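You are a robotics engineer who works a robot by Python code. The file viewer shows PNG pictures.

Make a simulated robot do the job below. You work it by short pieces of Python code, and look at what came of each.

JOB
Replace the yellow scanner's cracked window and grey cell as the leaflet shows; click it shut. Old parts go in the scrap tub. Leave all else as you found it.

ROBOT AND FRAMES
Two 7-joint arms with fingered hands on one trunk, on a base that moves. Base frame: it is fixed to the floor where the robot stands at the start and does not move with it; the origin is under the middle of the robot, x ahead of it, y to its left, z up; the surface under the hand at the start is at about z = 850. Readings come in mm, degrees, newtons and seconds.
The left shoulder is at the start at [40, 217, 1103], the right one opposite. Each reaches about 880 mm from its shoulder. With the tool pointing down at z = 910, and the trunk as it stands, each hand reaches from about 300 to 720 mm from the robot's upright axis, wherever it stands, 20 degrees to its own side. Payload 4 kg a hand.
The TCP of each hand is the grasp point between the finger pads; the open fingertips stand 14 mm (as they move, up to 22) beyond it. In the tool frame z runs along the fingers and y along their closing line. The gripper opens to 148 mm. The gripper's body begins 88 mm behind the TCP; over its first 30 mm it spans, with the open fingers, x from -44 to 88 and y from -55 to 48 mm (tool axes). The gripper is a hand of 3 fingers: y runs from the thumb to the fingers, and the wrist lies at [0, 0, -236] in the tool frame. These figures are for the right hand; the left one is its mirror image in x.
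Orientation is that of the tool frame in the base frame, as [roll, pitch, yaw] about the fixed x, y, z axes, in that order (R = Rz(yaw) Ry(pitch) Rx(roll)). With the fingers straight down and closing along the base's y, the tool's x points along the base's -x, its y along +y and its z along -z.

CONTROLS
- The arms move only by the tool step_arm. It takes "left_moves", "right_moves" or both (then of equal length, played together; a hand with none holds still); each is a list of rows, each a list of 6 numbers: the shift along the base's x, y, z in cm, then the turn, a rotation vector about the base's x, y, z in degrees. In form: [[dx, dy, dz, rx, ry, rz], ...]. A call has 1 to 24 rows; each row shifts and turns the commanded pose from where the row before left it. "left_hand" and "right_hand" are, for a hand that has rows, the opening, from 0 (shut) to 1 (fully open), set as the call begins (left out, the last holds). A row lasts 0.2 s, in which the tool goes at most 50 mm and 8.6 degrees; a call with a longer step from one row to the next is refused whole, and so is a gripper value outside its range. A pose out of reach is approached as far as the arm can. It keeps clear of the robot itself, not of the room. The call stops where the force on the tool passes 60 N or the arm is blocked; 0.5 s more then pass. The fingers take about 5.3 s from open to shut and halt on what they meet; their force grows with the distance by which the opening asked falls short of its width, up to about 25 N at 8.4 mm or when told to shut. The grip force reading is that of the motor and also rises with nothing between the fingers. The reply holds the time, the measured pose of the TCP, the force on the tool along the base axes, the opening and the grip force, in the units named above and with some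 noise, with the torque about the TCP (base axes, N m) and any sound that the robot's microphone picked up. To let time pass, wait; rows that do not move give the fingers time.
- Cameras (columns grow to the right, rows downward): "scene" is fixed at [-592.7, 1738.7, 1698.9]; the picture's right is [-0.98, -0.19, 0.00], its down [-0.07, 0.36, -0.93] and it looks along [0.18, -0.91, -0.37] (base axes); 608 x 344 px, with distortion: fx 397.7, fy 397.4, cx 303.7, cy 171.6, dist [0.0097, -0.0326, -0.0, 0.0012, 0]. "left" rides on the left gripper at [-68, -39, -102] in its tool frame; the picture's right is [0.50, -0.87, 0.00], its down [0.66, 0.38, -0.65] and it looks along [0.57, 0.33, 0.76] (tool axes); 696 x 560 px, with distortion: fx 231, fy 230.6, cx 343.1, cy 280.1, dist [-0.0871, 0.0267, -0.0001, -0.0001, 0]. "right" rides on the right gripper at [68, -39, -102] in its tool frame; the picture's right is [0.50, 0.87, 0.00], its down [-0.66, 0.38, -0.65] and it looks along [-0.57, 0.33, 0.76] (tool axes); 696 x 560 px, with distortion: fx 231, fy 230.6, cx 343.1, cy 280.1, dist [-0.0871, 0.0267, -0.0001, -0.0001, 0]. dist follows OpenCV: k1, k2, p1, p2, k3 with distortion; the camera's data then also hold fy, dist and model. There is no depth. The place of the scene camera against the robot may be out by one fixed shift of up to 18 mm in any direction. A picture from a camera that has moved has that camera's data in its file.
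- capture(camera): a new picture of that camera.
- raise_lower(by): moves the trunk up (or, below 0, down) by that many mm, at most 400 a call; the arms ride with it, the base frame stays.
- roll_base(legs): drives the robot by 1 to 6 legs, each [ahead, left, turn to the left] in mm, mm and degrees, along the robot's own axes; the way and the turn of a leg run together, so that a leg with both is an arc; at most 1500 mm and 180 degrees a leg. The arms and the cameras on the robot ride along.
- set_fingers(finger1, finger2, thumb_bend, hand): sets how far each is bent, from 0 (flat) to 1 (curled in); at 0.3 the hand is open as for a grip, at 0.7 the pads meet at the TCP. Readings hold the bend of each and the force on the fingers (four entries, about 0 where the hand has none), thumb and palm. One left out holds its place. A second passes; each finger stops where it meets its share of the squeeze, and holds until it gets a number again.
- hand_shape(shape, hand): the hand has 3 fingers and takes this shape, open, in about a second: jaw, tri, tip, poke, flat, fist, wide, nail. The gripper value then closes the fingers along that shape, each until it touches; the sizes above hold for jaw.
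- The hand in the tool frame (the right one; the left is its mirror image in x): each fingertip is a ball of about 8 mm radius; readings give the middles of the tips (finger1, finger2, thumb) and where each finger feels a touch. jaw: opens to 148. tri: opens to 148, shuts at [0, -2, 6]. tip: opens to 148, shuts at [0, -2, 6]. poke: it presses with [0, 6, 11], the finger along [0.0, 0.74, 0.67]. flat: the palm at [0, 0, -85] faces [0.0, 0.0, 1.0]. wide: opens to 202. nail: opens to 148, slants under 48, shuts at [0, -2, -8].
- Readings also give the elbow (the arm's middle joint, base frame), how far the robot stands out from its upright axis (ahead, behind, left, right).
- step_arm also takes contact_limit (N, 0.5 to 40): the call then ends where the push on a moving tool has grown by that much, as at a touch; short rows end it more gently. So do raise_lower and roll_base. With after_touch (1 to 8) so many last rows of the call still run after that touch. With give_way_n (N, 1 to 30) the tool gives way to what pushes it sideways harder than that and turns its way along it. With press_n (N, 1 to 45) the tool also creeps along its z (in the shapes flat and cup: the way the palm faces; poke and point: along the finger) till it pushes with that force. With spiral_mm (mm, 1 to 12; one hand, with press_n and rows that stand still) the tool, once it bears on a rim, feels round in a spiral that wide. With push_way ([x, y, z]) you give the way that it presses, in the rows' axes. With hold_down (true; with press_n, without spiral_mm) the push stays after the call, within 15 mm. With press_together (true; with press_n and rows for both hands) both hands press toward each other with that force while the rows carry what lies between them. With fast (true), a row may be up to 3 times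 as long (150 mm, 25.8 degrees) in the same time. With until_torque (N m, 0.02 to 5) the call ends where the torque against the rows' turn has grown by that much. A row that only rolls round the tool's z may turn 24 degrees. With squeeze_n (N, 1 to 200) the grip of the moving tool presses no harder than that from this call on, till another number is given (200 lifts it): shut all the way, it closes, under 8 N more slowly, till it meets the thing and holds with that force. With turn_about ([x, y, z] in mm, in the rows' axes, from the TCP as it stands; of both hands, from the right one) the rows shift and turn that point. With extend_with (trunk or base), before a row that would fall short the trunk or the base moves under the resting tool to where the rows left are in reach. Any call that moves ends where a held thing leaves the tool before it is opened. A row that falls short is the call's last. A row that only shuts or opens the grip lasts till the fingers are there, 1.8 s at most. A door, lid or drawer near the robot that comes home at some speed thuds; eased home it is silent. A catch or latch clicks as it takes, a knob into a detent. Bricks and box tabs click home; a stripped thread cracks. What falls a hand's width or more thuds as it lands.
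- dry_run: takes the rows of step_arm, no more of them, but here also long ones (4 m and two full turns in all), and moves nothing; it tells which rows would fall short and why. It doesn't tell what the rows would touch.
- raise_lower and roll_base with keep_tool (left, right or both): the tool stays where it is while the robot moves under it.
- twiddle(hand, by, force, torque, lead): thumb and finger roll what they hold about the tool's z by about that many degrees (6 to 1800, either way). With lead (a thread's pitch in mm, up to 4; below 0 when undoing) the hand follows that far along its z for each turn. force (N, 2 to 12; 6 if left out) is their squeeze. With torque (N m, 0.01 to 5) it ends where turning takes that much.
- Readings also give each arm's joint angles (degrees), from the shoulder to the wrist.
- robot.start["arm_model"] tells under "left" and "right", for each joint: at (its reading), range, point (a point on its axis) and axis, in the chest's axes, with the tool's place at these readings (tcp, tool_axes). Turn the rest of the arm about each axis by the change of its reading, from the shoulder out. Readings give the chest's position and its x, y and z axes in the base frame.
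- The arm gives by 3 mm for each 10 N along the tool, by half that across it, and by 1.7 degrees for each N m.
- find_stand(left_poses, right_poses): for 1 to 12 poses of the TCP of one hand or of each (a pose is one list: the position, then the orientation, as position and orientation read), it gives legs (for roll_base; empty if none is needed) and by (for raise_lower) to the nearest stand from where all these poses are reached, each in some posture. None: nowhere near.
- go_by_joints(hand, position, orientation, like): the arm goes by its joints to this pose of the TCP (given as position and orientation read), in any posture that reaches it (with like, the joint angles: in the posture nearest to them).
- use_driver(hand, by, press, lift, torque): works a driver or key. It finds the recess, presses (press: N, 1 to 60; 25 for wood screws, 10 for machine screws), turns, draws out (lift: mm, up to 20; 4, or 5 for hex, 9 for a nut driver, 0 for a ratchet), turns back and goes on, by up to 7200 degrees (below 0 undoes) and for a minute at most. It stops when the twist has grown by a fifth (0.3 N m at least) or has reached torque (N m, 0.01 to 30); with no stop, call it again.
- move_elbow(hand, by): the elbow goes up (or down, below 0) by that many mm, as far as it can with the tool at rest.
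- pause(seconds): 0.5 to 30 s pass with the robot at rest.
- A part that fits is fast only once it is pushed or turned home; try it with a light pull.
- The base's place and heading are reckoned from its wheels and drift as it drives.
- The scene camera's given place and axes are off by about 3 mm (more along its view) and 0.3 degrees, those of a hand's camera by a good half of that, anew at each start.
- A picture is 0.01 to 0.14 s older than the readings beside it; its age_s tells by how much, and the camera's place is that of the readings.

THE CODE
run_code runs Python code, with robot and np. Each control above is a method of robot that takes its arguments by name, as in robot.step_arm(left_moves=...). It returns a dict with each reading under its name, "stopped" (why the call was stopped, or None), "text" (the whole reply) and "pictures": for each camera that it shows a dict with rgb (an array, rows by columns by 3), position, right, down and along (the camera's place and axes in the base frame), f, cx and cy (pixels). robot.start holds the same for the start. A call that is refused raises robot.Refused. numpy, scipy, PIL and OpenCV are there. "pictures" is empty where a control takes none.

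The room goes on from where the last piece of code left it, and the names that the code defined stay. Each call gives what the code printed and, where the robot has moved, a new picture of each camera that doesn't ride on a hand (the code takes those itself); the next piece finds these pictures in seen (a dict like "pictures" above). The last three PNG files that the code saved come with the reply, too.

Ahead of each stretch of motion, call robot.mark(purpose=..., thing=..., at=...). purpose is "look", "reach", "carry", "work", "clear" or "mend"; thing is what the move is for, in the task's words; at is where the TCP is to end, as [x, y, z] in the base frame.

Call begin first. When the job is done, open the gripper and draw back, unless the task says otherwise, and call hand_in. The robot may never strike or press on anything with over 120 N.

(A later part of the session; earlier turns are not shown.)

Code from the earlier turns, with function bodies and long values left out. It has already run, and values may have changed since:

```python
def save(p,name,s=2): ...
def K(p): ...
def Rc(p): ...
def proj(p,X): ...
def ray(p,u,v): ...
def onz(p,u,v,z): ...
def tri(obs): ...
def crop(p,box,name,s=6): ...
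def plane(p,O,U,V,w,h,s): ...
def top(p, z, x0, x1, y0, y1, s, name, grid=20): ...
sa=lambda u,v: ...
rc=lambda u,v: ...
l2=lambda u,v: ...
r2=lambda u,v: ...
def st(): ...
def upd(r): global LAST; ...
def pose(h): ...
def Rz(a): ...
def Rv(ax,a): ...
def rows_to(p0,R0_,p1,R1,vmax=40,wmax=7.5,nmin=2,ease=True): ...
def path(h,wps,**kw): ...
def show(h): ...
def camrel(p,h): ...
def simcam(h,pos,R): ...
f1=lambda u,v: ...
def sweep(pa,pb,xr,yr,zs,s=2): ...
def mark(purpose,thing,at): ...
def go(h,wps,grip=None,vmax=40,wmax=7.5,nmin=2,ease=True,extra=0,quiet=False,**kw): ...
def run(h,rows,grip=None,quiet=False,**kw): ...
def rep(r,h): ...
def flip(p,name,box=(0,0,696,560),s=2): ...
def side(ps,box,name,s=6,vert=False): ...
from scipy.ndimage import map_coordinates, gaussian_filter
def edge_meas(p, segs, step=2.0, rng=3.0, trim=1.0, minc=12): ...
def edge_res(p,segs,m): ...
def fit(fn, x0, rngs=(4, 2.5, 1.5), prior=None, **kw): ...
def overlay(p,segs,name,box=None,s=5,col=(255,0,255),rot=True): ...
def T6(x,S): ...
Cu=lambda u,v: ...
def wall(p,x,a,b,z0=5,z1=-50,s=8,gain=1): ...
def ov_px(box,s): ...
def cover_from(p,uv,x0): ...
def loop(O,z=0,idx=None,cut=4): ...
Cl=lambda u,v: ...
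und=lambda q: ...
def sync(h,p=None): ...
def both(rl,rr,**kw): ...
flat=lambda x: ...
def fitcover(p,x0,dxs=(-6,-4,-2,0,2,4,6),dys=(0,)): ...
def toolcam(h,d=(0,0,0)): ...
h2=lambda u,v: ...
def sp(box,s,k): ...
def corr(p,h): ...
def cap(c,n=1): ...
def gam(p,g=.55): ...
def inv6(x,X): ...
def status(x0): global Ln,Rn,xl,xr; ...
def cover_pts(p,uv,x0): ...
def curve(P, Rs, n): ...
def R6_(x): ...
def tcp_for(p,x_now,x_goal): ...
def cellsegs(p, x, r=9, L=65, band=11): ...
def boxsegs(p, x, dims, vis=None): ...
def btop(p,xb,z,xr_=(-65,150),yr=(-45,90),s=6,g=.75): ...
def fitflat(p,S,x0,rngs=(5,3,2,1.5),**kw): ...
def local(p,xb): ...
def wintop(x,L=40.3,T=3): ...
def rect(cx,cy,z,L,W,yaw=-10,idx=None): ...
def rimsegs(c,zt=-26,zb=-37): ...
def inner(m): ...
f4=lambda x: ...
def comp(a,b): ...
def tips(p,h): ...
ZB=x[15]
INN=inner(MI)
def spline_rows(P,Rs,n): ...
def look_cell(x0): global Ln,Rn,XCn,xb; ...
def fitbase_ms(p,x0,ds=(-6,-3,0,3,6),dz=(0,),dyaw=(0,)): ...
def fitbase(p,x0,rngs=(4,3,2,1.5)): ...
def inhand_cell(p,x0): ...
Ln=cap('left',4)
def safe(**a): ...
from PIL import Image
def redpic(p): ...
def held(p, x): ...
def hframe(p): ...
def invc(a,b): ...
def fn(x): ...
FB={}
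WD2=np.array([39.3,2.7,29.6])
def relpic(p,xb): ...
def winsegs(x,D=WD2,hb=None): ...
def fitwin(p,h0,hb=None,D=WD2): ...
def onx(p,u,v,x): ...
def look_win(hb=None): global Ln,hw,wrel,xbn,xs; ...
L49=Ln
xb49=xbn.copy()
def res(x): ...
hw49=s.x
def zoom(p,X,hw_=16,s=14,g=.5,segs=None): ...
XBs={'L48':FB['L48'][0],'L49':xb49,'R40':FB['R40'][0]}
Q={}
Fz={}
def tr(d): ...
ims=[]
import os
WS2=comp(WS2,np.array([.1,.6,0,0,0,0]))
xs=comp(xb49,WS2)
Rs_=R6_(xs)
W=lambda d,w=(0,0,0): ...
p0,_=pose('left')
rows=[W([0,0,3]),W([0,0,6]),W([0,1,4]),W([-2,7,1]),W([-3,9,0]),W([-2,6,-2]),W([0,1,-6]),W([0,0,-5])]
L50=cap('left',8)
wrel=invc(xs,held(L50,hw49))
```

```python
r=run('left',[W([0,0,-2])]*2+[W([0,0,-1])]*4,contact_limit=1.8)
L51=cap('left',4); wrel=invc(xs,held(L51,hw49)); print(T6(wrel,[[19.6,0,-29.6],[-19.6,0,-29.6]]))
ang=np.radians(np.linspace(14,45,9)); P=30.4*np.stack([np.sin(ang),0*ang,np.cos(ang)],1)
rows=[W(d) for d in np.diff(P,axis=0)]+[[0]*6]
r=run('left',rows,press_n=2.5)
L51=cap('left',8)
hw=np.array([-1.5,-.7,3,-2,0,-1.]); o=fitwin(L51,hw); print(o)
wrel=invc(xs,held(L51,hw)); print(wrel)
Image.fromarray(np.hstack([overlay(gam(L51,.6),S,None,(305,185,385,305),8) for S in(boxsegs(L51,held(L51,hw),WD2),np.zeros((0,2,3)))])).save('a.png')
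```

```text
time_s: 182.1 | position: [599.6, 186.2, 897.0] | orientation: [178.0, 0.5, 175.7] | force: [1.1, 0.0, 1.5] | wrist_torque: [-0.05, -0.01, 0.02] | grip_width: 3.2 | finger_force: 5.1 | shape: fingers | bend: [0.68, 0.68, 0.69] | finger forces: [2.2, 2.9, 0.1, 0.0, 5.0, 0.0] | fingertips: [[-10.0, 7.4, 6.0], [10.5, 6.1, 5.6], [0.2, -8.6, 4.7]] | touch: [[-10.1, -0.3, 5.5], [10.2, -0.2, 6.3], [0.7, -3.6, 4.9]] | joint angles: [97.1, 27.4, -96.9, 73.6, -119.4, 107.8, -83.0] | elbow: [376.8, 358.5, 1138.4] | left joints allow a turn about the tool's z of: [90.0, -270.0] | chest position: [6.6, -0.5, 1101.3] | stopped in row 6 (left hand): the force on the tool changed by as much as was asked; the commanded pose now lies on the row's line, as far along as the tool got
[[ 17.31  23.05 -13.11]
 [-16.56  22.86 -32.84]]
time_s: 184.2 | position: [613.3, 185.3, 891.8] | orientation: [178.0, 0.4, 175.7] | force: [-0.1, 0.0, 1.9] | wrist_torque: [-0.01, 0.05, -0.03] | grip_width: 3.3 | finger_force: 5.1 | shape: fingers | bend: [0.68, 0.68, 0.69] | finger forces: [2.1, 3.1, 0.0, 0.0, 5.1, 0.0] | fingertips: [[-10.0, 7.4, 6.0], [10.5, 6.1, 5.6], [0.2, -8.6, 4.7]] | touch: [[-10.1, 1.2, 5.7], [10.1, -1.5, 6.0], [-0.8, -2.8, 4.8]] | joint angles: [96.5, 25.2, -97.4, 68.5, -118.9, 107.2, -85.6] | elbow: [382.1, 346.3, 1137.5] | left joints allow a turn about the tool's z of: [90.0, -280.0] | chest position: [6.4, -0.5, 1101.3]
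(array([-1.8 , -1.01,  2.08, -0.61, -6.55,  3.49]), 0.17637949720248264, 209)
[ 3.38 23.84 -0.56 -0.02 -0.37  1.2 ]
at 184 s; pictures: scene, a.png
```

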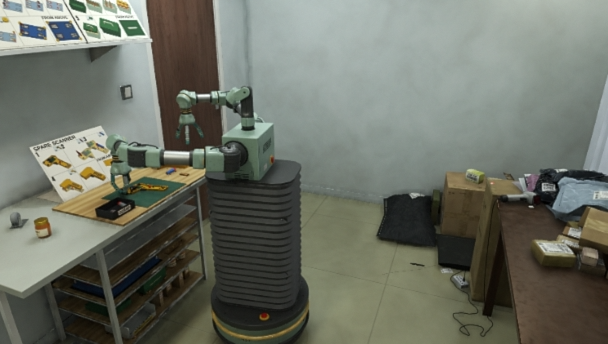

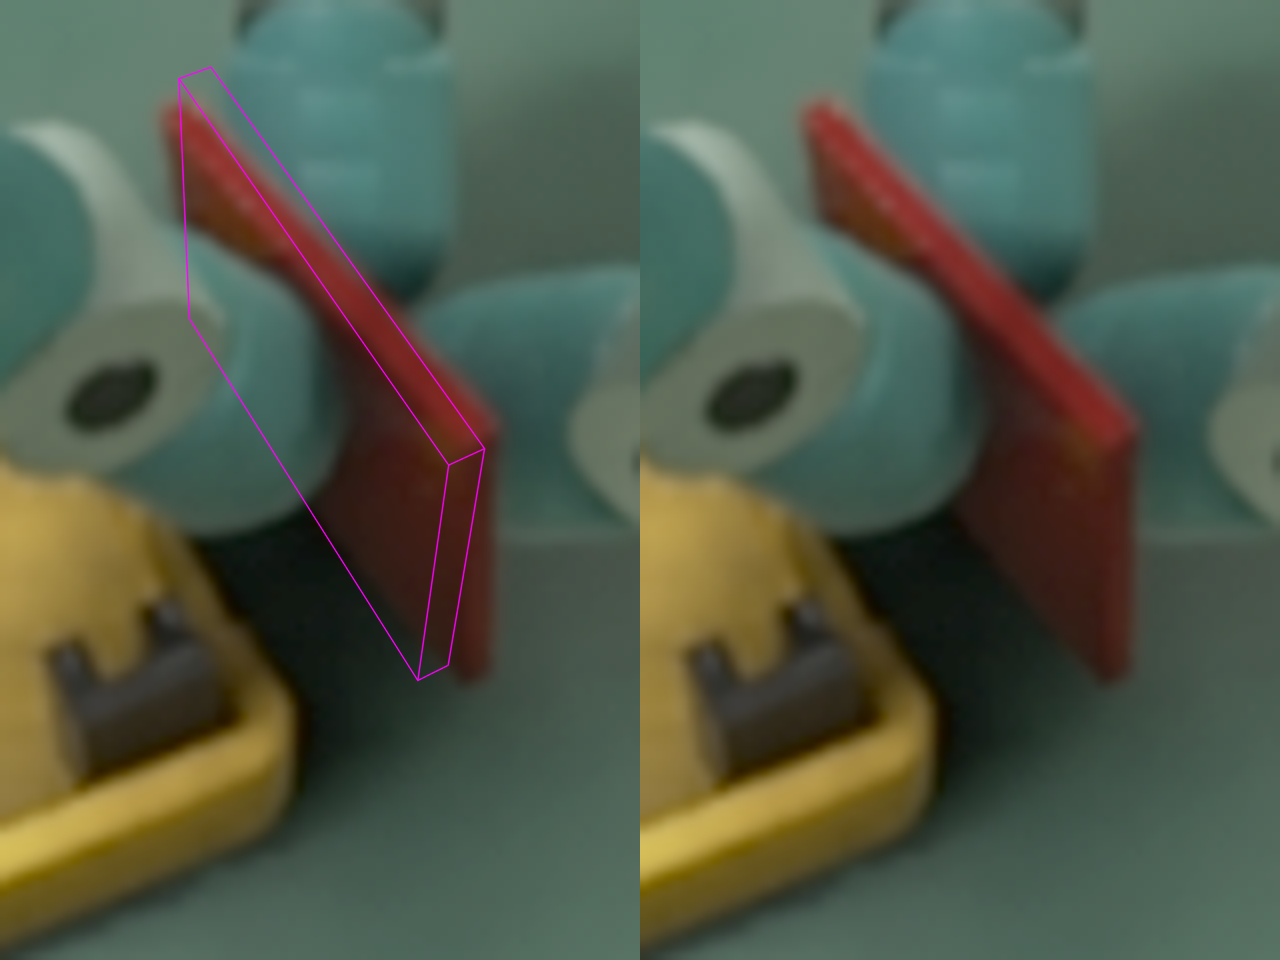

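```python
def fitwin(p,h0,hb=None,D=WD2):
    pri=lambda x:np.repeat([(inv6(x,np.array([0,-.8,-5.5]))[1])*.15],10)
    return fit(lambda x:[(p,winsegs(held(p,x),D,hb))],h0,rngs=(2.5,2,1.5,1.2),step=.7,trim=.5,minc=3,prior=pri)
o=fitwin(L51,o[0]); o=fitwin(L51,o[0]); hw=o[0]; print(o)
ob=fitbase_ms(L51,xb49,ds=(-2,0,2)); xbn=ob[0]; print(ob[:3]); xs=comp(xbn,WS2); Rs_=R6_(xs)
wrel=invc(xs,held(L51,hw)); print(wrel,T6(wrel,[[19.6,0,-29.6],[-19.6,0,-29.6]]))
def wgoal(fc,th):
    x=np.array([0,0,0,0,th,0.]); x[:3]=np.array(fc)-T6(x,np.array([-19.65,0,-29.6])); return comp(xs,x)
pg,Rg=tcp_for(L51,held(L51,hw),wgoal([-18.2,0,-9],-6)); print(pg,Rg.as_euler('xyz',degrees=True))
overlay(gam(L51,.6),boxsegs(L51,held(L51,hw),WD2),'a.png',(305,185,385,305),8)
```

```text
(array([-1.73, -1.06,  2.23, -0.59, -6.54,  3.48]), 0.1927914620851099, 198)
(array([498.3 ,  89.84, 899.8 ,   0.  ,   0.  ,   3.39]), 0.20150513465819692, 436)
[ 2.87 22.73 -0.84  1.36 -7.06  5.33] [[ 25.8   25.57 -27.8 ]
 [-12.94  21.96 -32.62]]
[606.11 162.94 915.61] [179.44  -0.58 170.02]
at 184 s; pictures: a.png
```

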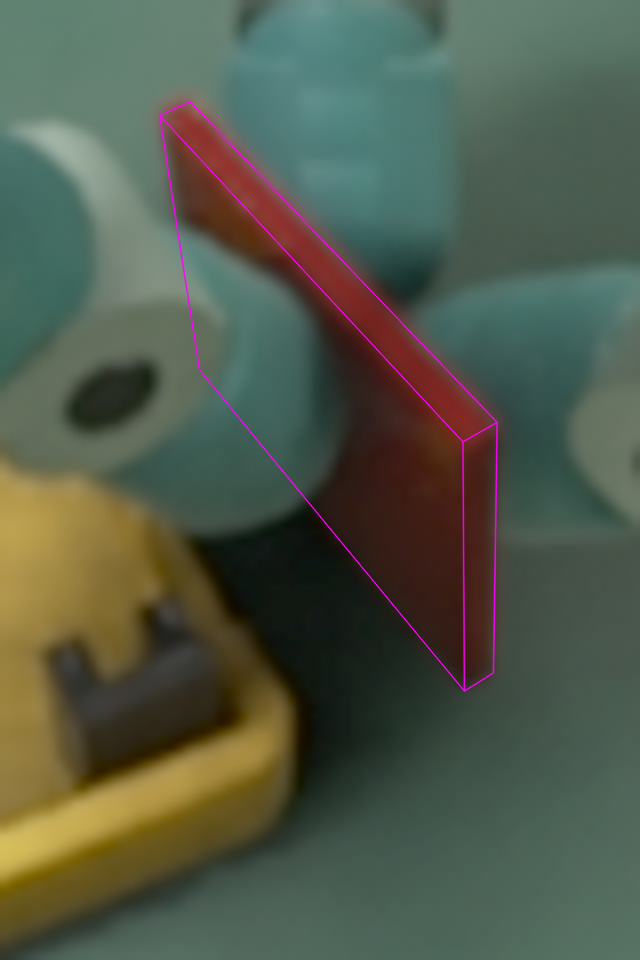

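```python
hw_=hw.copy(); hw_[5]=2.5; hw_[4]=-6.9
pg,Rg=tcp_for(L51,held(L51,hw_),wgoal([-18.2,0,-8.5],-6))
sync('left',L51); p0,R0_=pose('left')
mark('carry','new window',pg-[0,0,22])
rows=spline_rows([p0,p0+[0,0,14],p0*.8+pg*.2+[0,0,21],p0*.35+pg*.65+[0,0,11],pg],[R0_,Rg],8)
print(np.round(np.cumsum(rows,0)[:,:3]*10,1))
r=run('left',rows)
look_win()
```

```text
[[  0.    0.    3.4]
 [  0.    0.    8.8]
 [ -0.   -0.1  15.5]
 [ -0.8  -2.5  23.8]
 [ -2.4  -7.3  26.1]
 [ -4.7 -14.4  26.4]
 [ -6.2 -19.3  25.2]
 [ -7.2 -22.2  23.8]]
time_s: 186.2 | position: [607.1, 162.9, 913.6] | orientation: [179.2, -0.6, 171.2] | force: [0.8, 0.6, -0.3] | wrist_torque: [-0.01, -0.03, 0.05] | grip_width: 3.3 | finger_force: 5.2 | shape: fingers | bend: [0.68, 0.68, 0.69] | finger forces: [2.2, 2.6, 0.0, 0.1, 4.8, 0.1] | fingertips: [[-10.0, 7.4, 6.0], [10.5, 6.1, 5.6], [0.2, -8.6, 4.7]] | touch: [[-10.1, 0.9, 6.2], [8.9, -0.9, 5.8], [0.1, -3.3, 4.6]] | joint angles: [98.9, 23.2, -97.7, 68.0, -116.6, 109.4, -89.8] | elbow: [384.2, 332.4, 1152.8] | left joints allow a turn about the tool's z of: [80.0, -280.0] | chest position: [6.7, -0.6, 1101.3]
base (array([499.37,  90.17, 900.12,   0.  ,   0.  ,   3.42]), 0.19197726416071514, 473) 
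in hand (array([ -2.23,  -1.21,   2.11,  -0.96, -11.09,   3.18]), 0.10231822895684937, 207) 
window in slot frame [ -1.97   0.48  20.46  -0.06 -10.44   0.81] bottom ends [[ 22.67   0.8   -5.09]
 [-15.88   0.26 -12.2 ]]
at 186 s; pictures: scene, a.png
```

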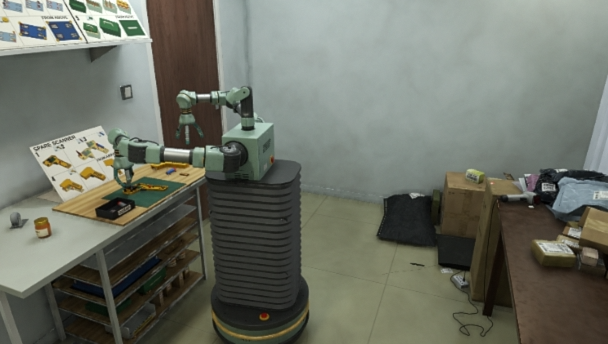

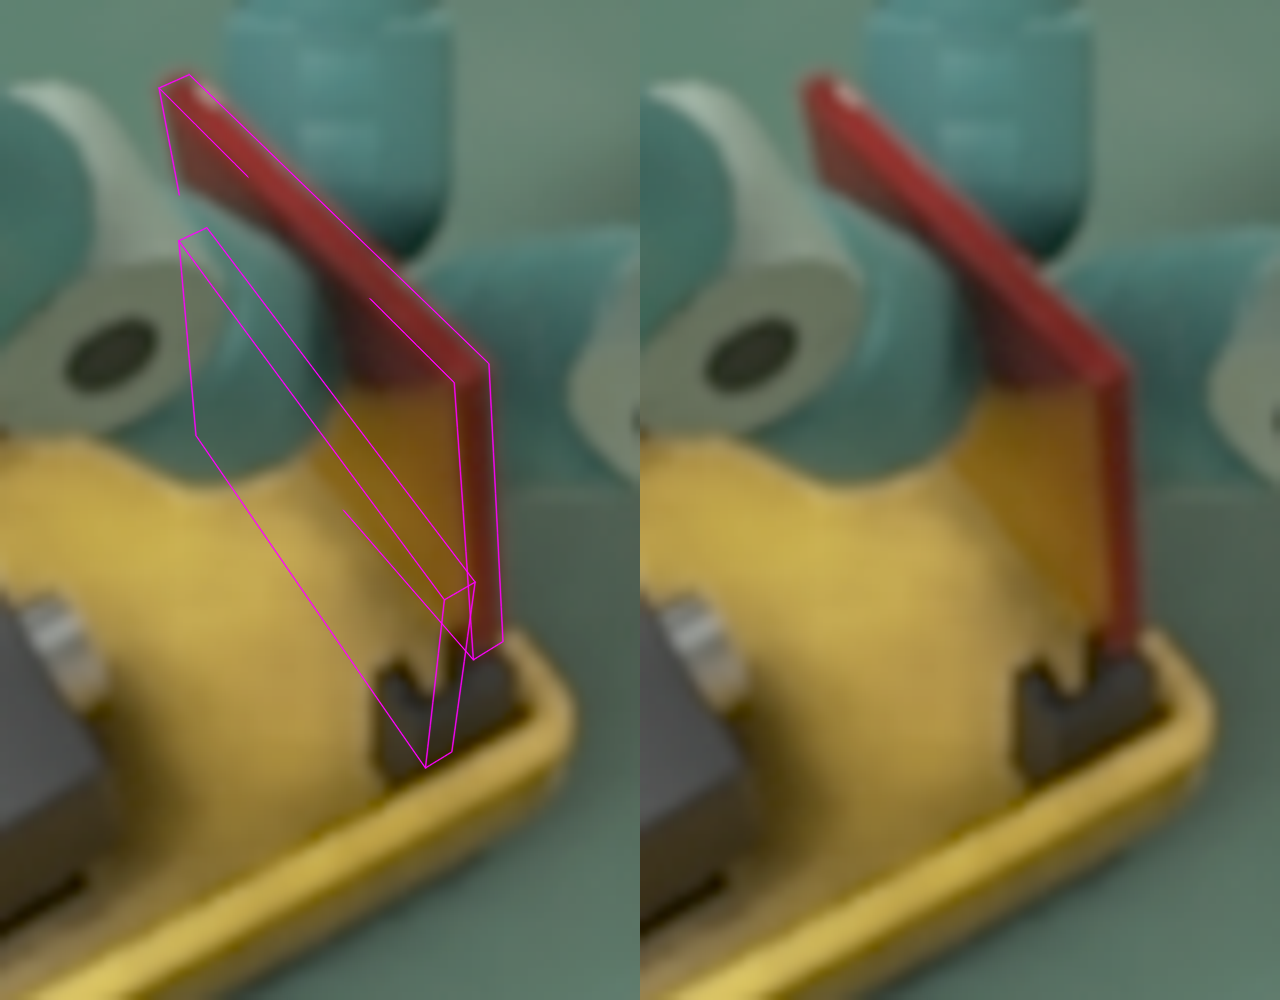

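```python
def wstep(fc,th,vmax=2.5,dy=0,**kw):
    pg,Rg=tcp_for(Ln,held(Ln,hw),wgoal(fc,th)); sync('left',Ln)
    return go('left',[(pg,Rg)],vmax=vmax,wmax=2,ease=False,**kw)
r=wstep([-18.5,0,-11.8],-6.5)
look_win()
```

```text
time_s: 187.1 | position: [604.8, 162.6, 913.2] | orientation: [179.6, -4.3, 170.1] | force: [-0.7, -0.2, -0.5] | wrist_torque: [-0.02, 0.0, -0.03] | grip_width: 3.3 | finger_force: 4.3 | shape: fingers | bend: [0.68, 0.68, 0.69] | finger forces: [2.2, 2.6, 0.1, 0.0, 4.8, 0.0] | fingertips: [[-10.0, 7.4, 6.0], [10.5, 6.1, 5.6], [0.2, -8.6, 4.7]] | touch: [[-9.6, 0.6, 6.0], [10.1, -1.1, 5.7], [-0.7, -3.5, 5.5]] | joint angles: [99.3, 20.8, -99.5, 62.8, -114.6, 112.5, -95.6] | elbow: [389.3, 320.0, 1152.8] | left joints allow a turn about the tool's z of: [70.0, -290.0] | chest position: [6.8, -0.7, 1101.3]
base (array([499.39,  89.3 , 900.03,   0.  ,   0.  ,   3.3 ]), 0.19593113708101084, 483) 
in hand (array([ -3.12,  -0.67,   0.74,  -0.71, -10.53,   3.59]), 0.0982089789841937, 212) 
window in slot frame [-4.43 -0.43 18.67  0.05 -6.22  0.17] bottom ends [[ 18.26  -0.33  -8.63]
 [-20.71  -0.45 -12.88]]
at 187 s; pictures: scene, a.png
```

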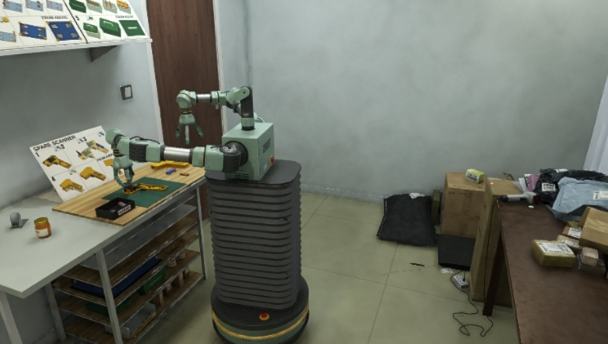

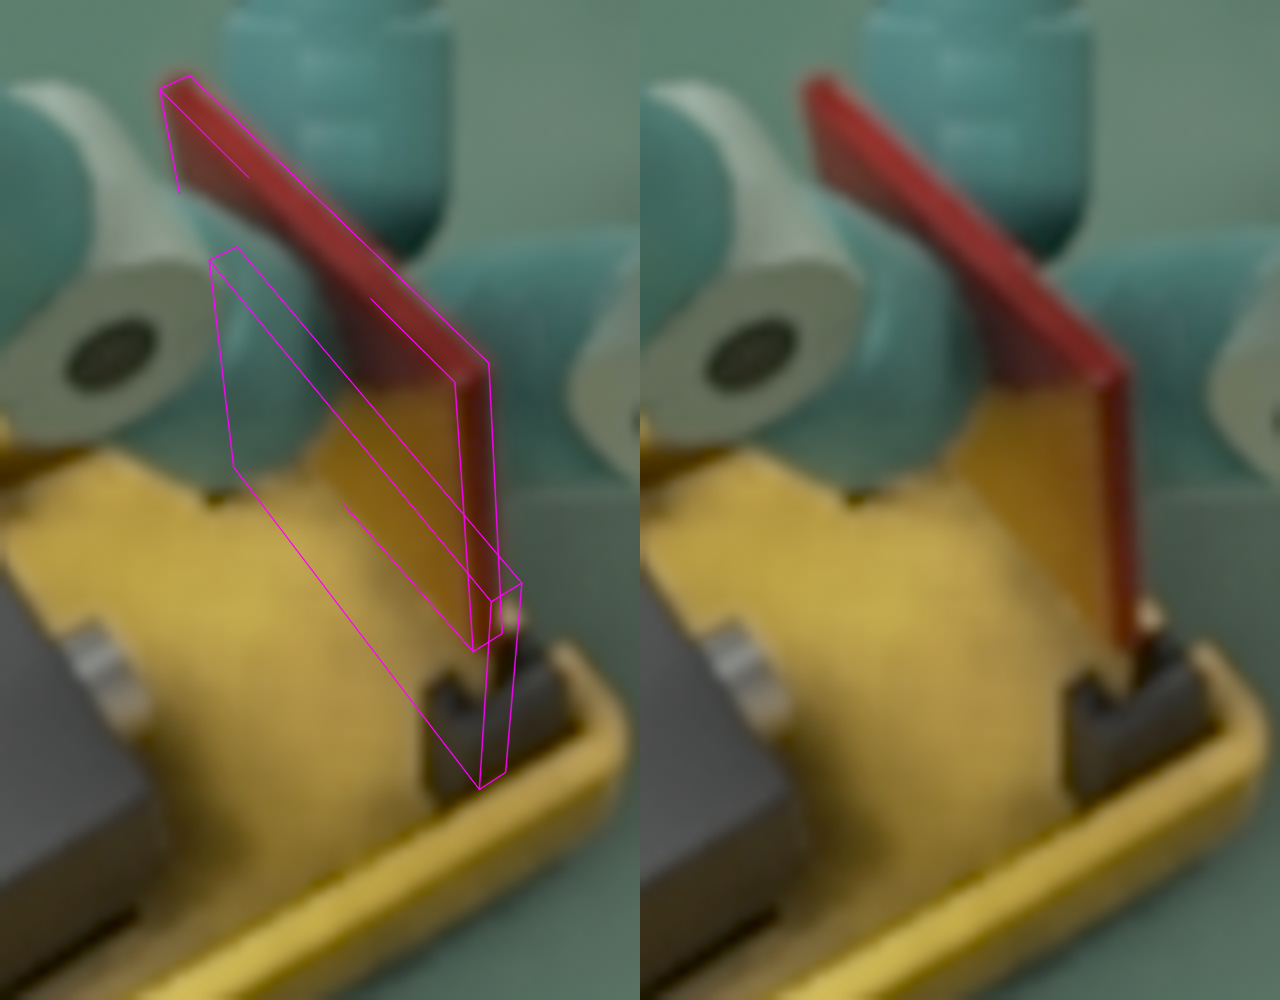

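```python
L52=Ln; Rs_=R6_(xs)
HW0=np.array([-2.7,-.95,1.4,-.83,-10.8,3.4])
def fitwin(p,h0,hb=None,D=WD2):
    v=np.array([-.57,.33,-.76]); c0=T6(HW0,np.array([0,0,-7.]))
    pri=lambda x:np.repeat([(T6(x,np.array([0,0,-7.]))-c0)@v*.3],30)
    return fit(lambda x:[(p,winsegs(held(p,x),D,hb))],h0,rngs=(2.5,2,1.5,1.2),step=.7,trim=.5,minc=3,prior=pri)
r=run('left',[W([1.5,.6,0]),W([0,0,-1.8]),W([0,0,-1.8])])
hw=HW0.copy(); look_win()
```

```text
time_s: 188.2 | position: [607.6, 163.3, 909.4] | orientation: [179.5, -4.3, 170.2] | force: [0.1, -0.5, -0.4] | wrist_torque: [0.02, -0.03, 0.01] | grip_width: 3.3 | finger_force: 4.8 | shape: fingers | bend: [0.68, 0.68, 0.69] | finger forces: [2.3, 2.6, 0.0, 0.0, 4.8, 0.1] | fingertips: [[-10.0, 7.4, 6.0], [10.5, 6.1, 5.6], [0.2, -8.6, 4.7]] | touch: [[-10.1, 0.9, 5.8], [9.9, 0.1, 6.7], [-0.4, -3.0, 6.0]] | joint angles: [98.8, 20.5, -99.7, 61.9, -114.6, 112.2, -95.9] | elbow: [388.3, 317.6, 1146.8] | left joints allow a turn about the tool's z of: [70.0, -290.0] | chest position: [6.7, -0.6, 1101.3]
base (array([499.  ,  88.73, 900.17,   0.  ,   0.  ,   3.38]), 0.19068865298975435, 481) 
in hand (array([ -2.7 ,  -0.95,   1.42,  -0.55, -10.89,   3.38]), 0.1018198304828041, 227) 
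window in slot frame [-1.61 -0.1  15.37  0.24 -6.54 -0.01] bottom ends [[ 21.24   0.02 -11.81]
 [-17.71   0.03 -16.27]]
at 188 s; pictures: scene, a.png
```

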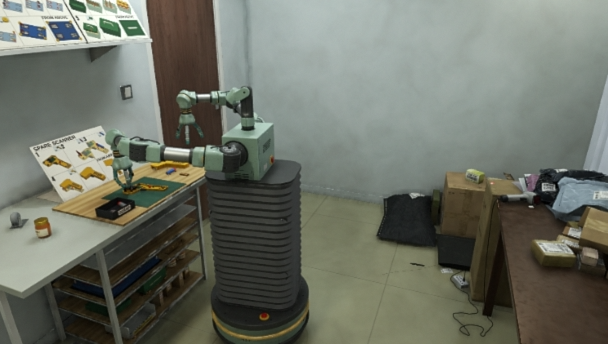

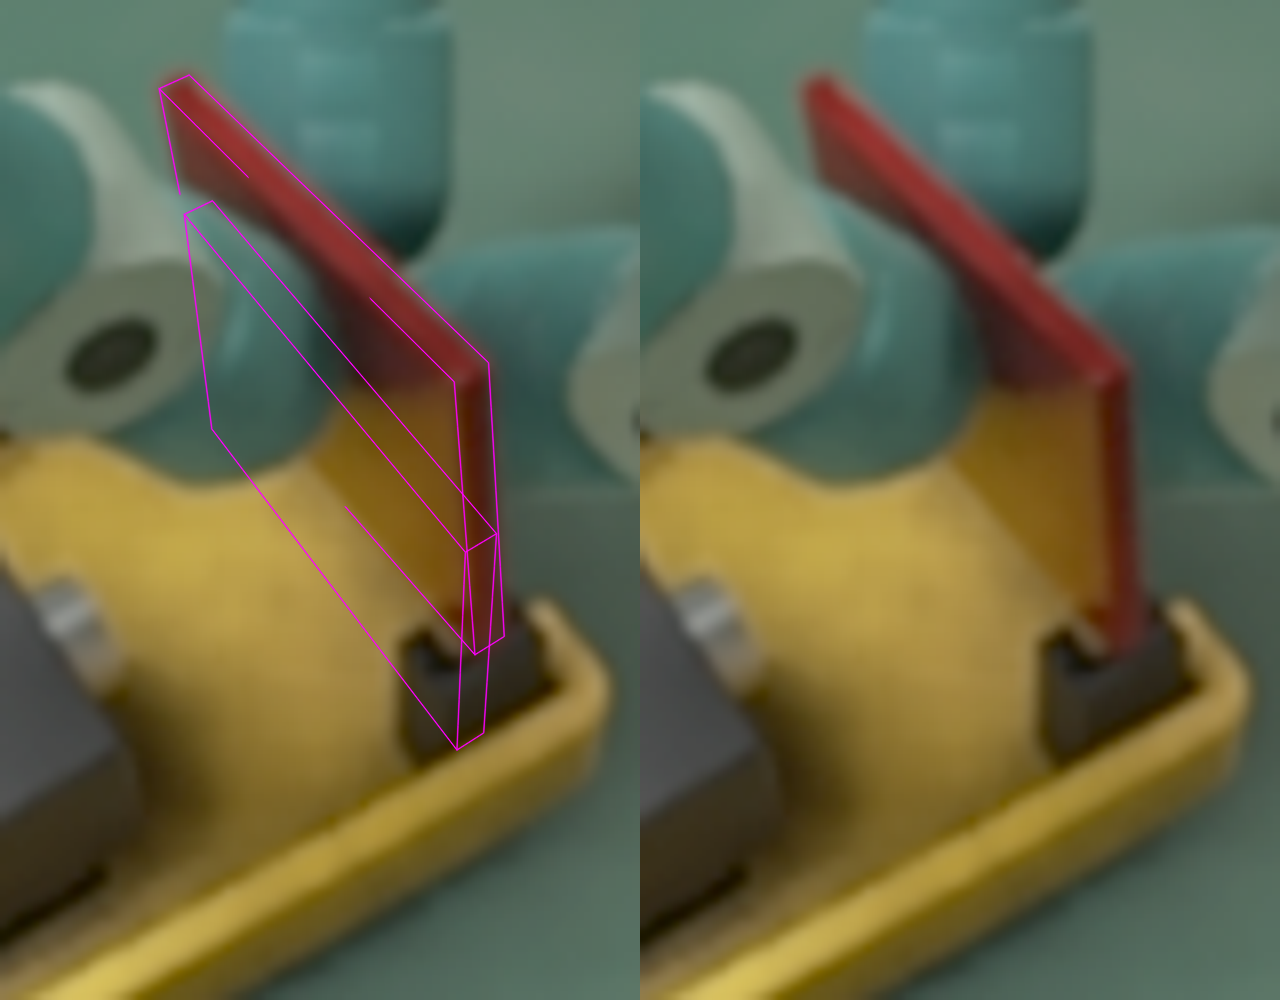

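```python
L53=Ln
r=run('left',[W([-1.2,0,0]),W([-1.1,0,0])])
look_win()
```

```text
time_s: 189.1 | position: [604.9, 162.0, 908.6] | orientation: [179.7, -4.7, 170.2] | force: [-0.2, 0.2, 1.0] | wrist_torque: [0.01, 0.0, 0.01] | grip_width: 3.3 | finger_force: 5.0 | shape: fingers | bend: [0.68, 0.68, 0.69] | finger forces: [2.2, 2.7, 0.0, 0.0, 4.8, 0.0] | fingertips: [[-10.0, 7.4, 6.0], [10.5, 6.1, 5.6], [0.2, -8.6, 4.7]] | touch: [[-10.5, 2.1, 5.6], [9.7, -1.8, 6.1], [-0.3, -3.3, 4.6]] | joint angles: [98.9, 20.6, -99.7, 62.4, -114.4, 112.5, -95.8] | elbow: [388.6, 318.4, 1152.8] | left joints allow a turn about the tool's z of: [70.0, -290.0] | chest position: [6.7, -0.6, 1101.3]
base (array([498.07,  88.38, 901.2 ,   0.  ,   0.  ,   3.5 ]), 0.2017524102592048, 477) 
in hand (array([ -2.77,  -0.96,   1.35,  -0.36, -10.92,   3.33]), 0.09915653524878607, 232) 
window in slot frame [-4.38 -0.81 15.4   0.29 -6.09 -0.23] bottom ends [[ 18.25  -0.75 -11.95]
 [-20.73  -0.6  -16.11]]
at 189 s; pictures: scene, a.png
```

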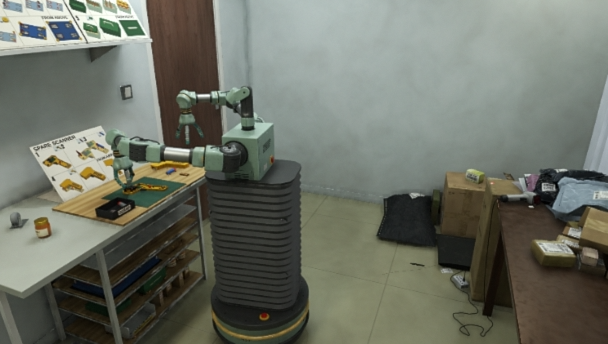

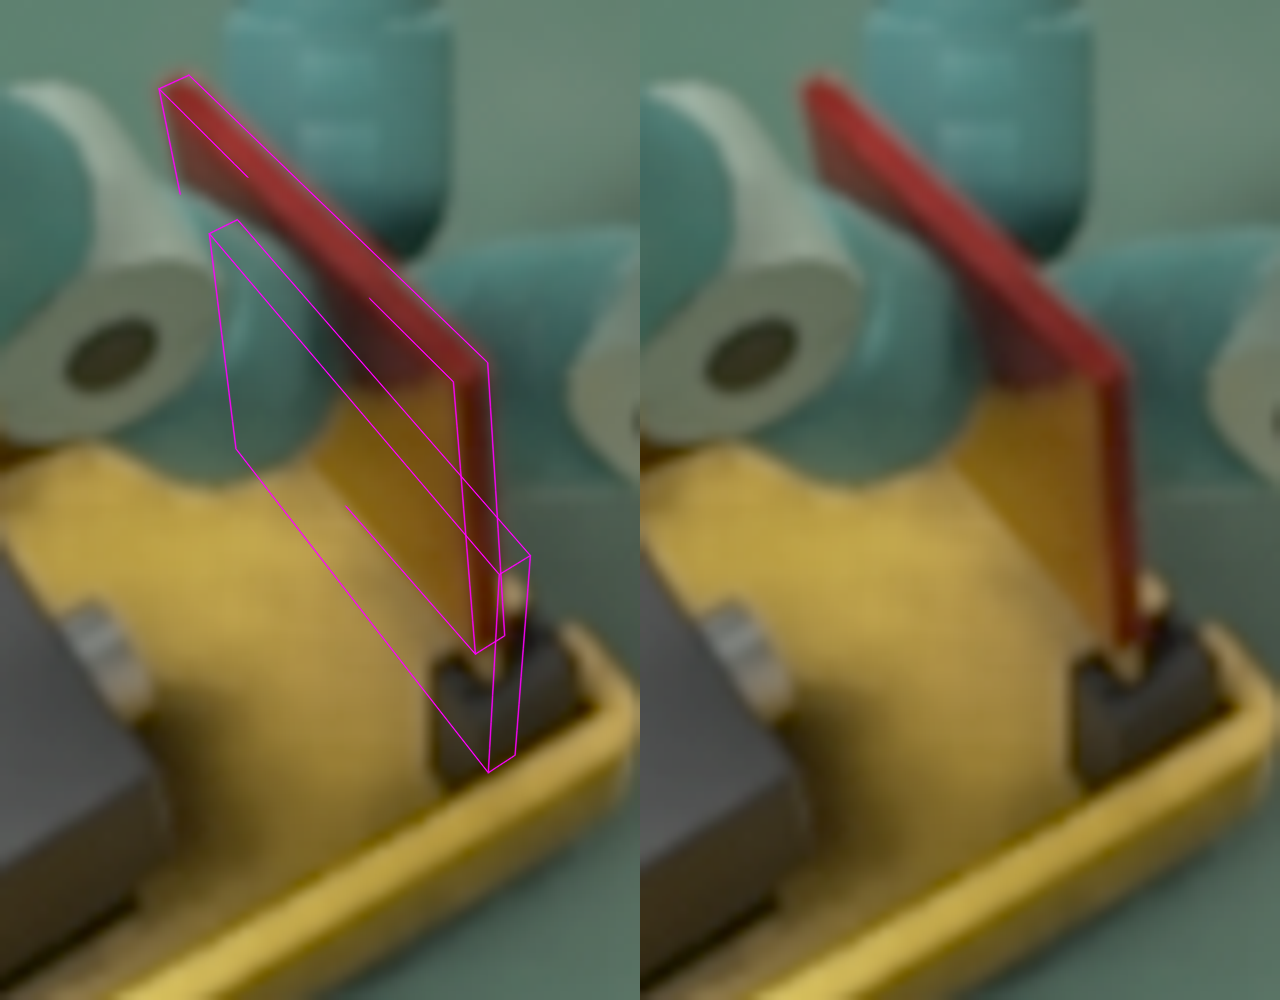

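```python
L54=Ln
r=wstep([-20.5,0,-17.2],-3.2)
look_win(hb=22)
```

```text
time_s: 190.4 | position: [606.6, 162.2, 907.0] | orientation: [179.9, -7.5, 170.3] | force: [1.2, 0.5, -1.0] | wrist_torque: [0.0, -0.05, 0.0] | grip_width: 3.3 | finger_force: 4.7 | shape: fingers | bend: [0.68, 0.68, 0.69] | finger forces: [2.2, 2.6, 0.1, 0.1, 4.8, 0.0] | fingertips: [[-10.0, 7.4, 6.0], [10.5, 6.1, 5.6], [0.2, -8.6, 4.7]] | touch: [[-10.0, 0.8, 5.4], [10.3, -1.0, 6.2], [0.0, -3.0, 5.2]] | joint angles: [98.9, 18.3, -101.5, 56.7, -113.1, 115.1, -100.6] | elbow: [391.0, 303.6, 1153.9] | left joints allow a turn about the tool's z of: [70.0, -290.0] | chest position: [6.8, -0.7, 1101.3]
base (array([498.6 ,  89.85, 900.11,   0.  ,   0.  ,   3.3 ]), 0.17555545871485695, 476) 
in hand (array([ -2.7 ,  -0.94,   1.41,  -0.71, -10.85,   3.37]), 0.09608035763057779, 191) 
window in slot frame [-2.53 -0.32 14.09 -0.14 -3.32  0.08] bottom ends [[ 18.76  -0.36 -14.32]
 [-20.38  -0.42 -16.59]]
at 190 s; pictures: scene, a.png
```

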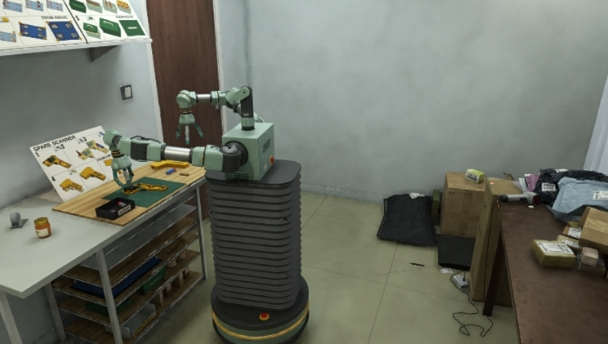

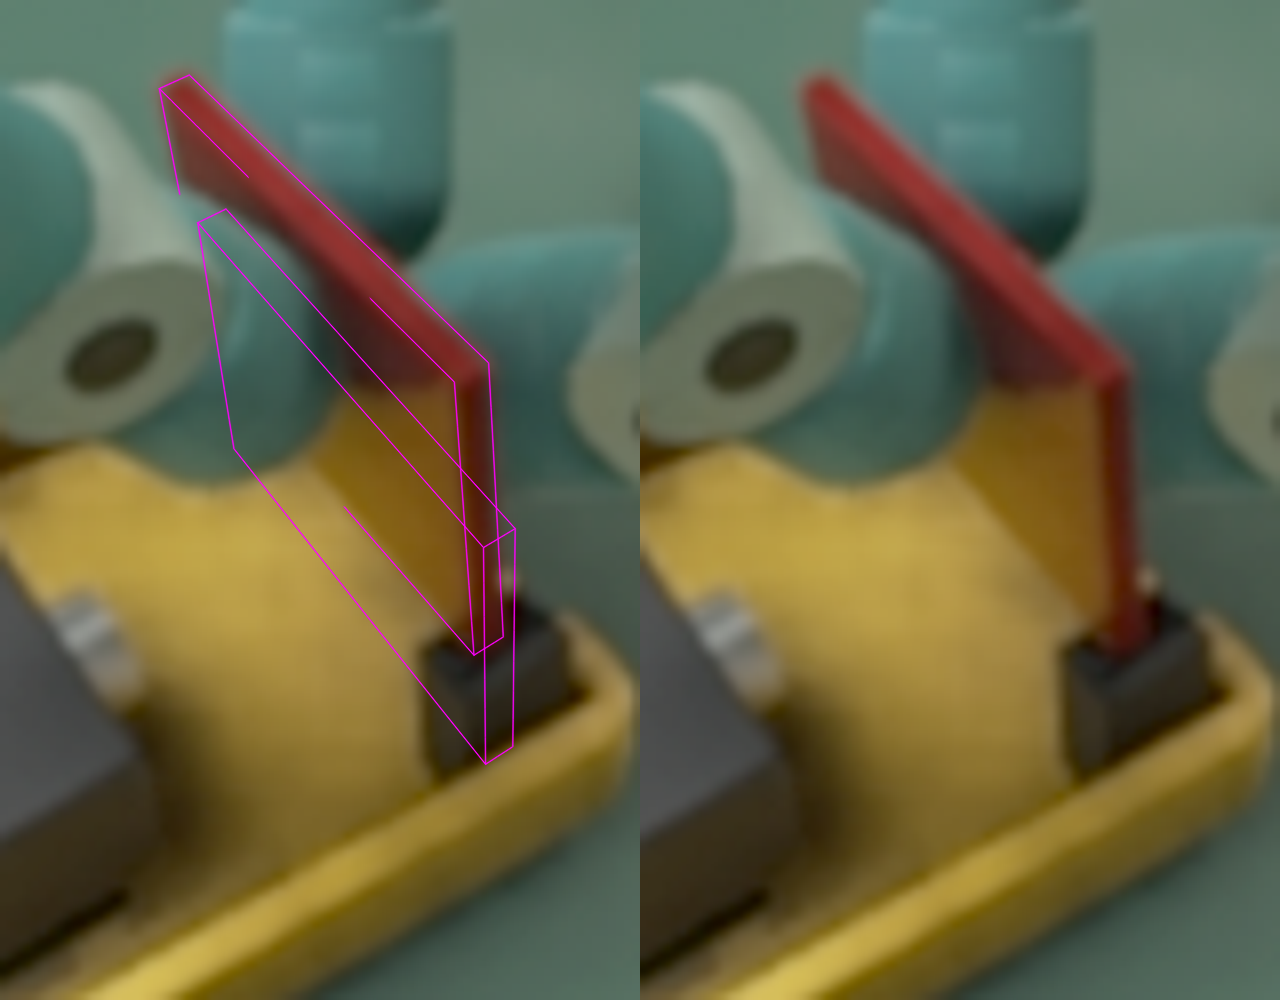

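```python
r=wstep([-20.3,-.2,-20.2],-1.2)
look_win(hb=18)
```

```text
time_s: 191.4 | position: [608.4, 161.7, 903.7] | orientation: [-179.8, -9.7, 170.2] | force: [0.1, -0.3, 0.1] | wrist_torque: [-0.03, 0.01, -0.02] | grip_width: 3.3 | finger_force: 5.1 | shape: fingers | bend: [0.68, 0.68, 0.69] | finger forces: [2.4, 2.5, 0.0, 0.0, 4.7, 0.0] | fingertips: [[-8.3, 7.3, 5.5], [10.5, 6.1, 5.6], [0.2, -8.6, 4.7]] | touch: [[-10.5, 0.8, 6.2], [10.0, -1.3, 5.8], [-0.1, -2.8, 4.7]] | joint angles: [98.5, 16.0, -103.0, 51.7, -112.3, 117.1, -104.7] | elbow: [392.7, 288.1, 1148.8] | left joints allow a turn about the tool's z of: [60.0, -290.0] | chest position: [6.7, -0.6, 1101.3]
base (array([499.01,  90.06, 900.82,   0.  ,   0.  ,   3.15]), 0.1853237191232121, 469) 
in hand (array([ -2.73,  -1.03,   1.44,   0.04, -10.82,   3.69]), 0.09436481760077303, 179) 
window in slot frame [-1.14 -0.74 10.3   0.56 -1.17  0.61] bottom ends [[ 19.06  -0.24 -18.89]
 [-20.13  -0.66 -19.7 ]]
at 191 s; pictures: scene, a.png
```

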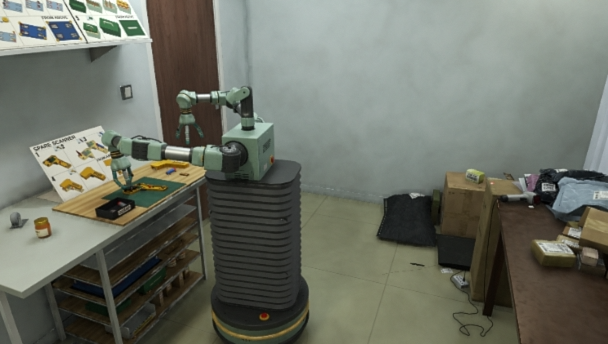

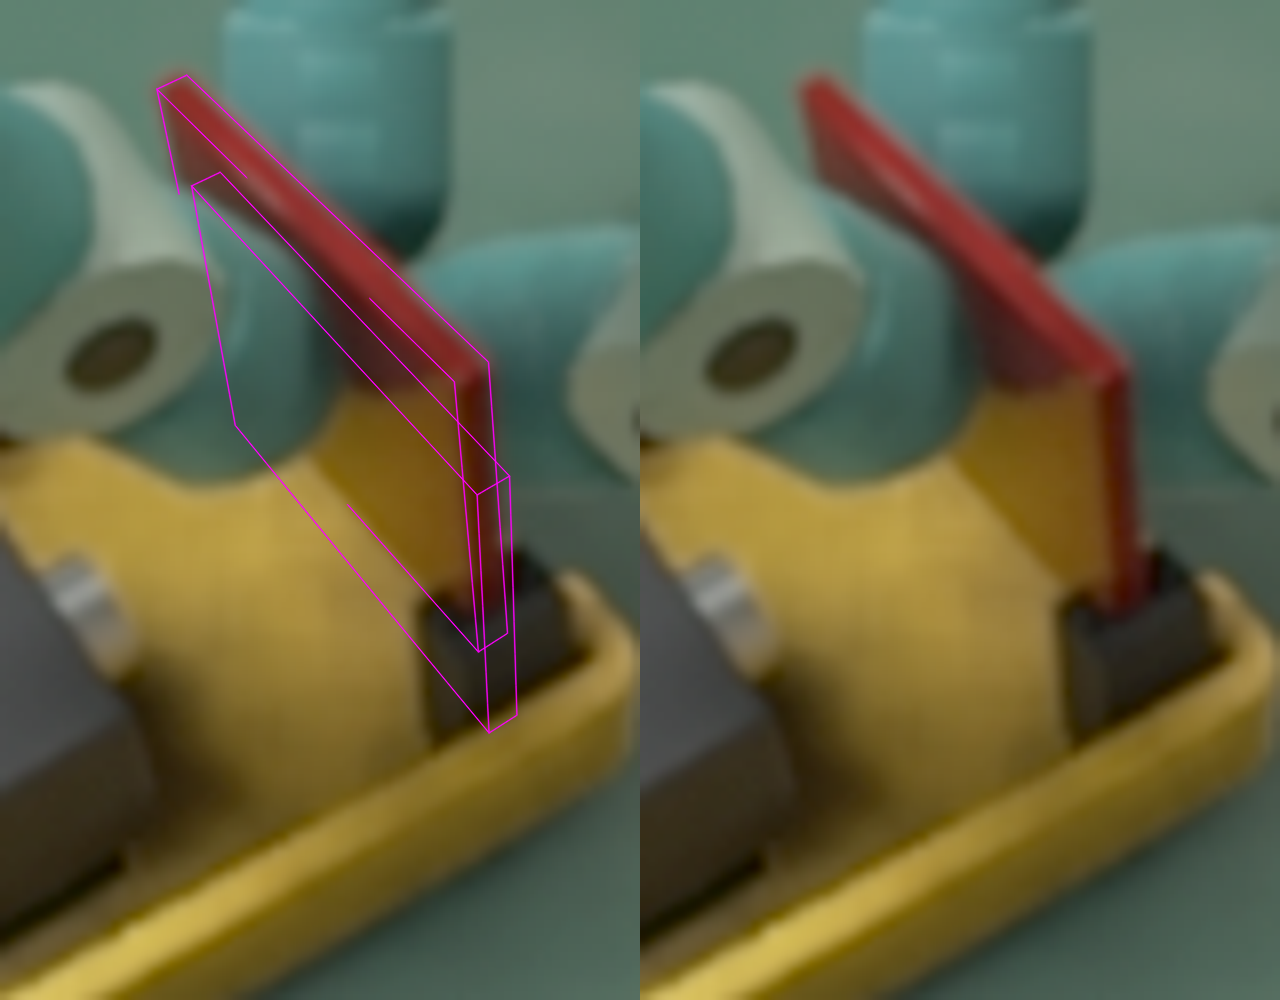

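```python
p0,_=pose('left'); mark('work','new window',p0-[0,0,11.5])
r=run('left',[W([.1,.1,-2])]*4+[W([0,0,-1])]*5,contact_limit=4)
look_win(hb=10); print(inv6(xs,tips(Ln,'left')))
```

```text
time_s: 193.9 | position: [609.5, 162.9, 893.6] | orientation: [-179.8, -9.7, 170.3] | force: [0.5, -0.1, 0.2] | wrist_torque: [-0.01, -0.01, 0.03] | grip_width: 3.3 | finger_force: 3.7 | shape: fingers | bend: [0.68, 0.68, 0.7] | finger forces: [3.4, 0.9, 0.0, 0.0, 3.0, 0.0] | fingertips: [[-10.7, 4.8, 6.6], [10.5, 6.1, 5.6], [-0.8, -9.8, 6.5]] | touch: [[-13.8, 0.0, 7.0], [9.5, -1.2, 5.8], [0.4, -4.0, 7.4]] | joint angles: [97.5, 16.2, -102.9, 51.8, -112.3, 115.9, -104.0] | elbow: [398.3, 290.0, 1141.7] | left joints allow a turn about the tool's z of: [70.0, -290.0] | chest position: [6.8, -0.7, 1101.3] | stopped in row 9 (left hand): the force on the tool changed by as much as was asked; the commanded pose now lies on the row's line, as far along as the tool got
base (array([496.58,  91.52, 901.72,   0.  ,   0.  ,   1.72]), 0.38453150863688107, 207) 
in hand (array([ -1.61,  -0.49,   0.09,  -3.51, -15.29,   1.38]), 0.12174383386818592, 109) 
window in slot frame [ 0.79  1.93 -2.7  -3.44 -5.59 -0.26] bottom ends [[ 23.17   0.06 -30.2 ]
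 [-15.84   0.23 -34.02]]
[[ 11.95   6.89 -11.39]
 [ -8.73   8.79  -6.84]
 [  1.8   -7.43  -9.59]]
at 194 s; pictures: scene, a.png
```

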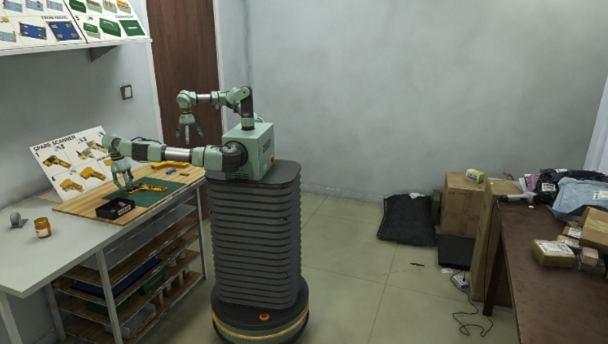

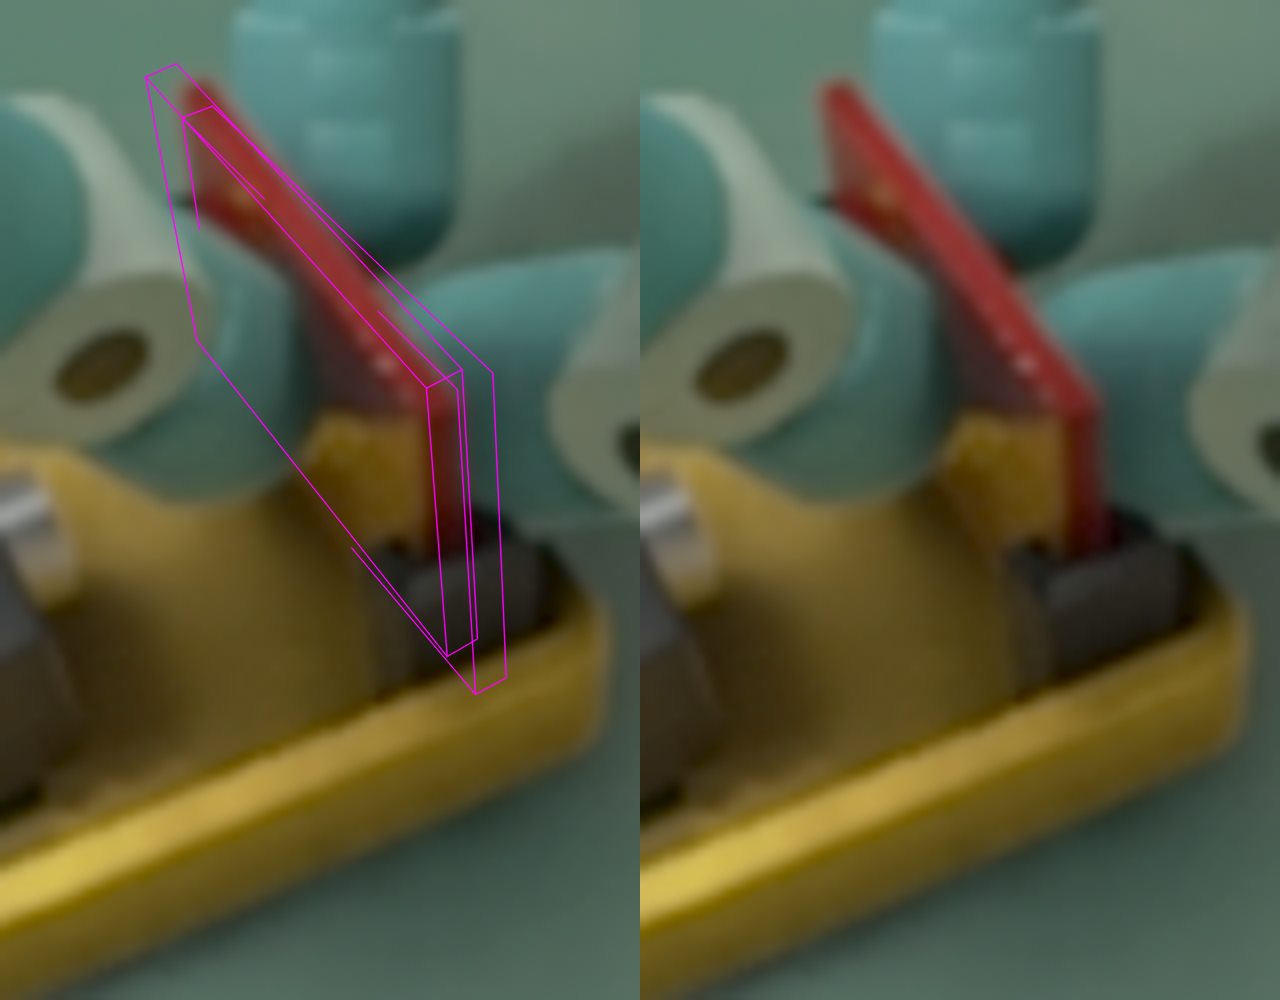

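```python
L55=Ln
ob=fitbase_ms(L55,np.array([499,90,900,0,0,3.2]),ds=(-6,-3,0,3,6),dyaw=(-3,0,3)); print(ob[:3]); xbn=ob[0]; xs=comp(xbn,WS2)
S=np.concatenate([INN,rimsegs(inv6(xbn,L55['position']),-26,ZB)])
o6=fit(lambda x:[(L55,T6(x,S))],xbn,rngs=(3,2,1.5),step=1.5,trim=.5,minc=5); print(o6)
ow=fit(lambda x:[(L55,winsegs(comp(xs,np.array([x[0],x[1],x[2],-np.degrees(x[1]/22),x[3],0])),hb=11))],[0,0,0,0],rngs=(3,2.5,2,1.5),step=.7,trim=.5,minc=3); print(ow)
overlay(gam(L55,.65),np.concatenate([ob[3],boxsegs(L55,xs,WD2)]),'a.png',(290,110,560,380),4)
```

```text
(array([493.84, 100.85, 901.35,   0.  ,   0.  ,  -3.19]), 0.1578689379221771, 384)
(array([493.84, 100.78, 901.5 ,   0.22,   0.17,  -3.24]), 0.15742115352790137, 355)
(array([-1.02, -0.24, -0.08, -2.06]), 0.19561527129861486, 127)
at 194 s; pictures: a.png
```

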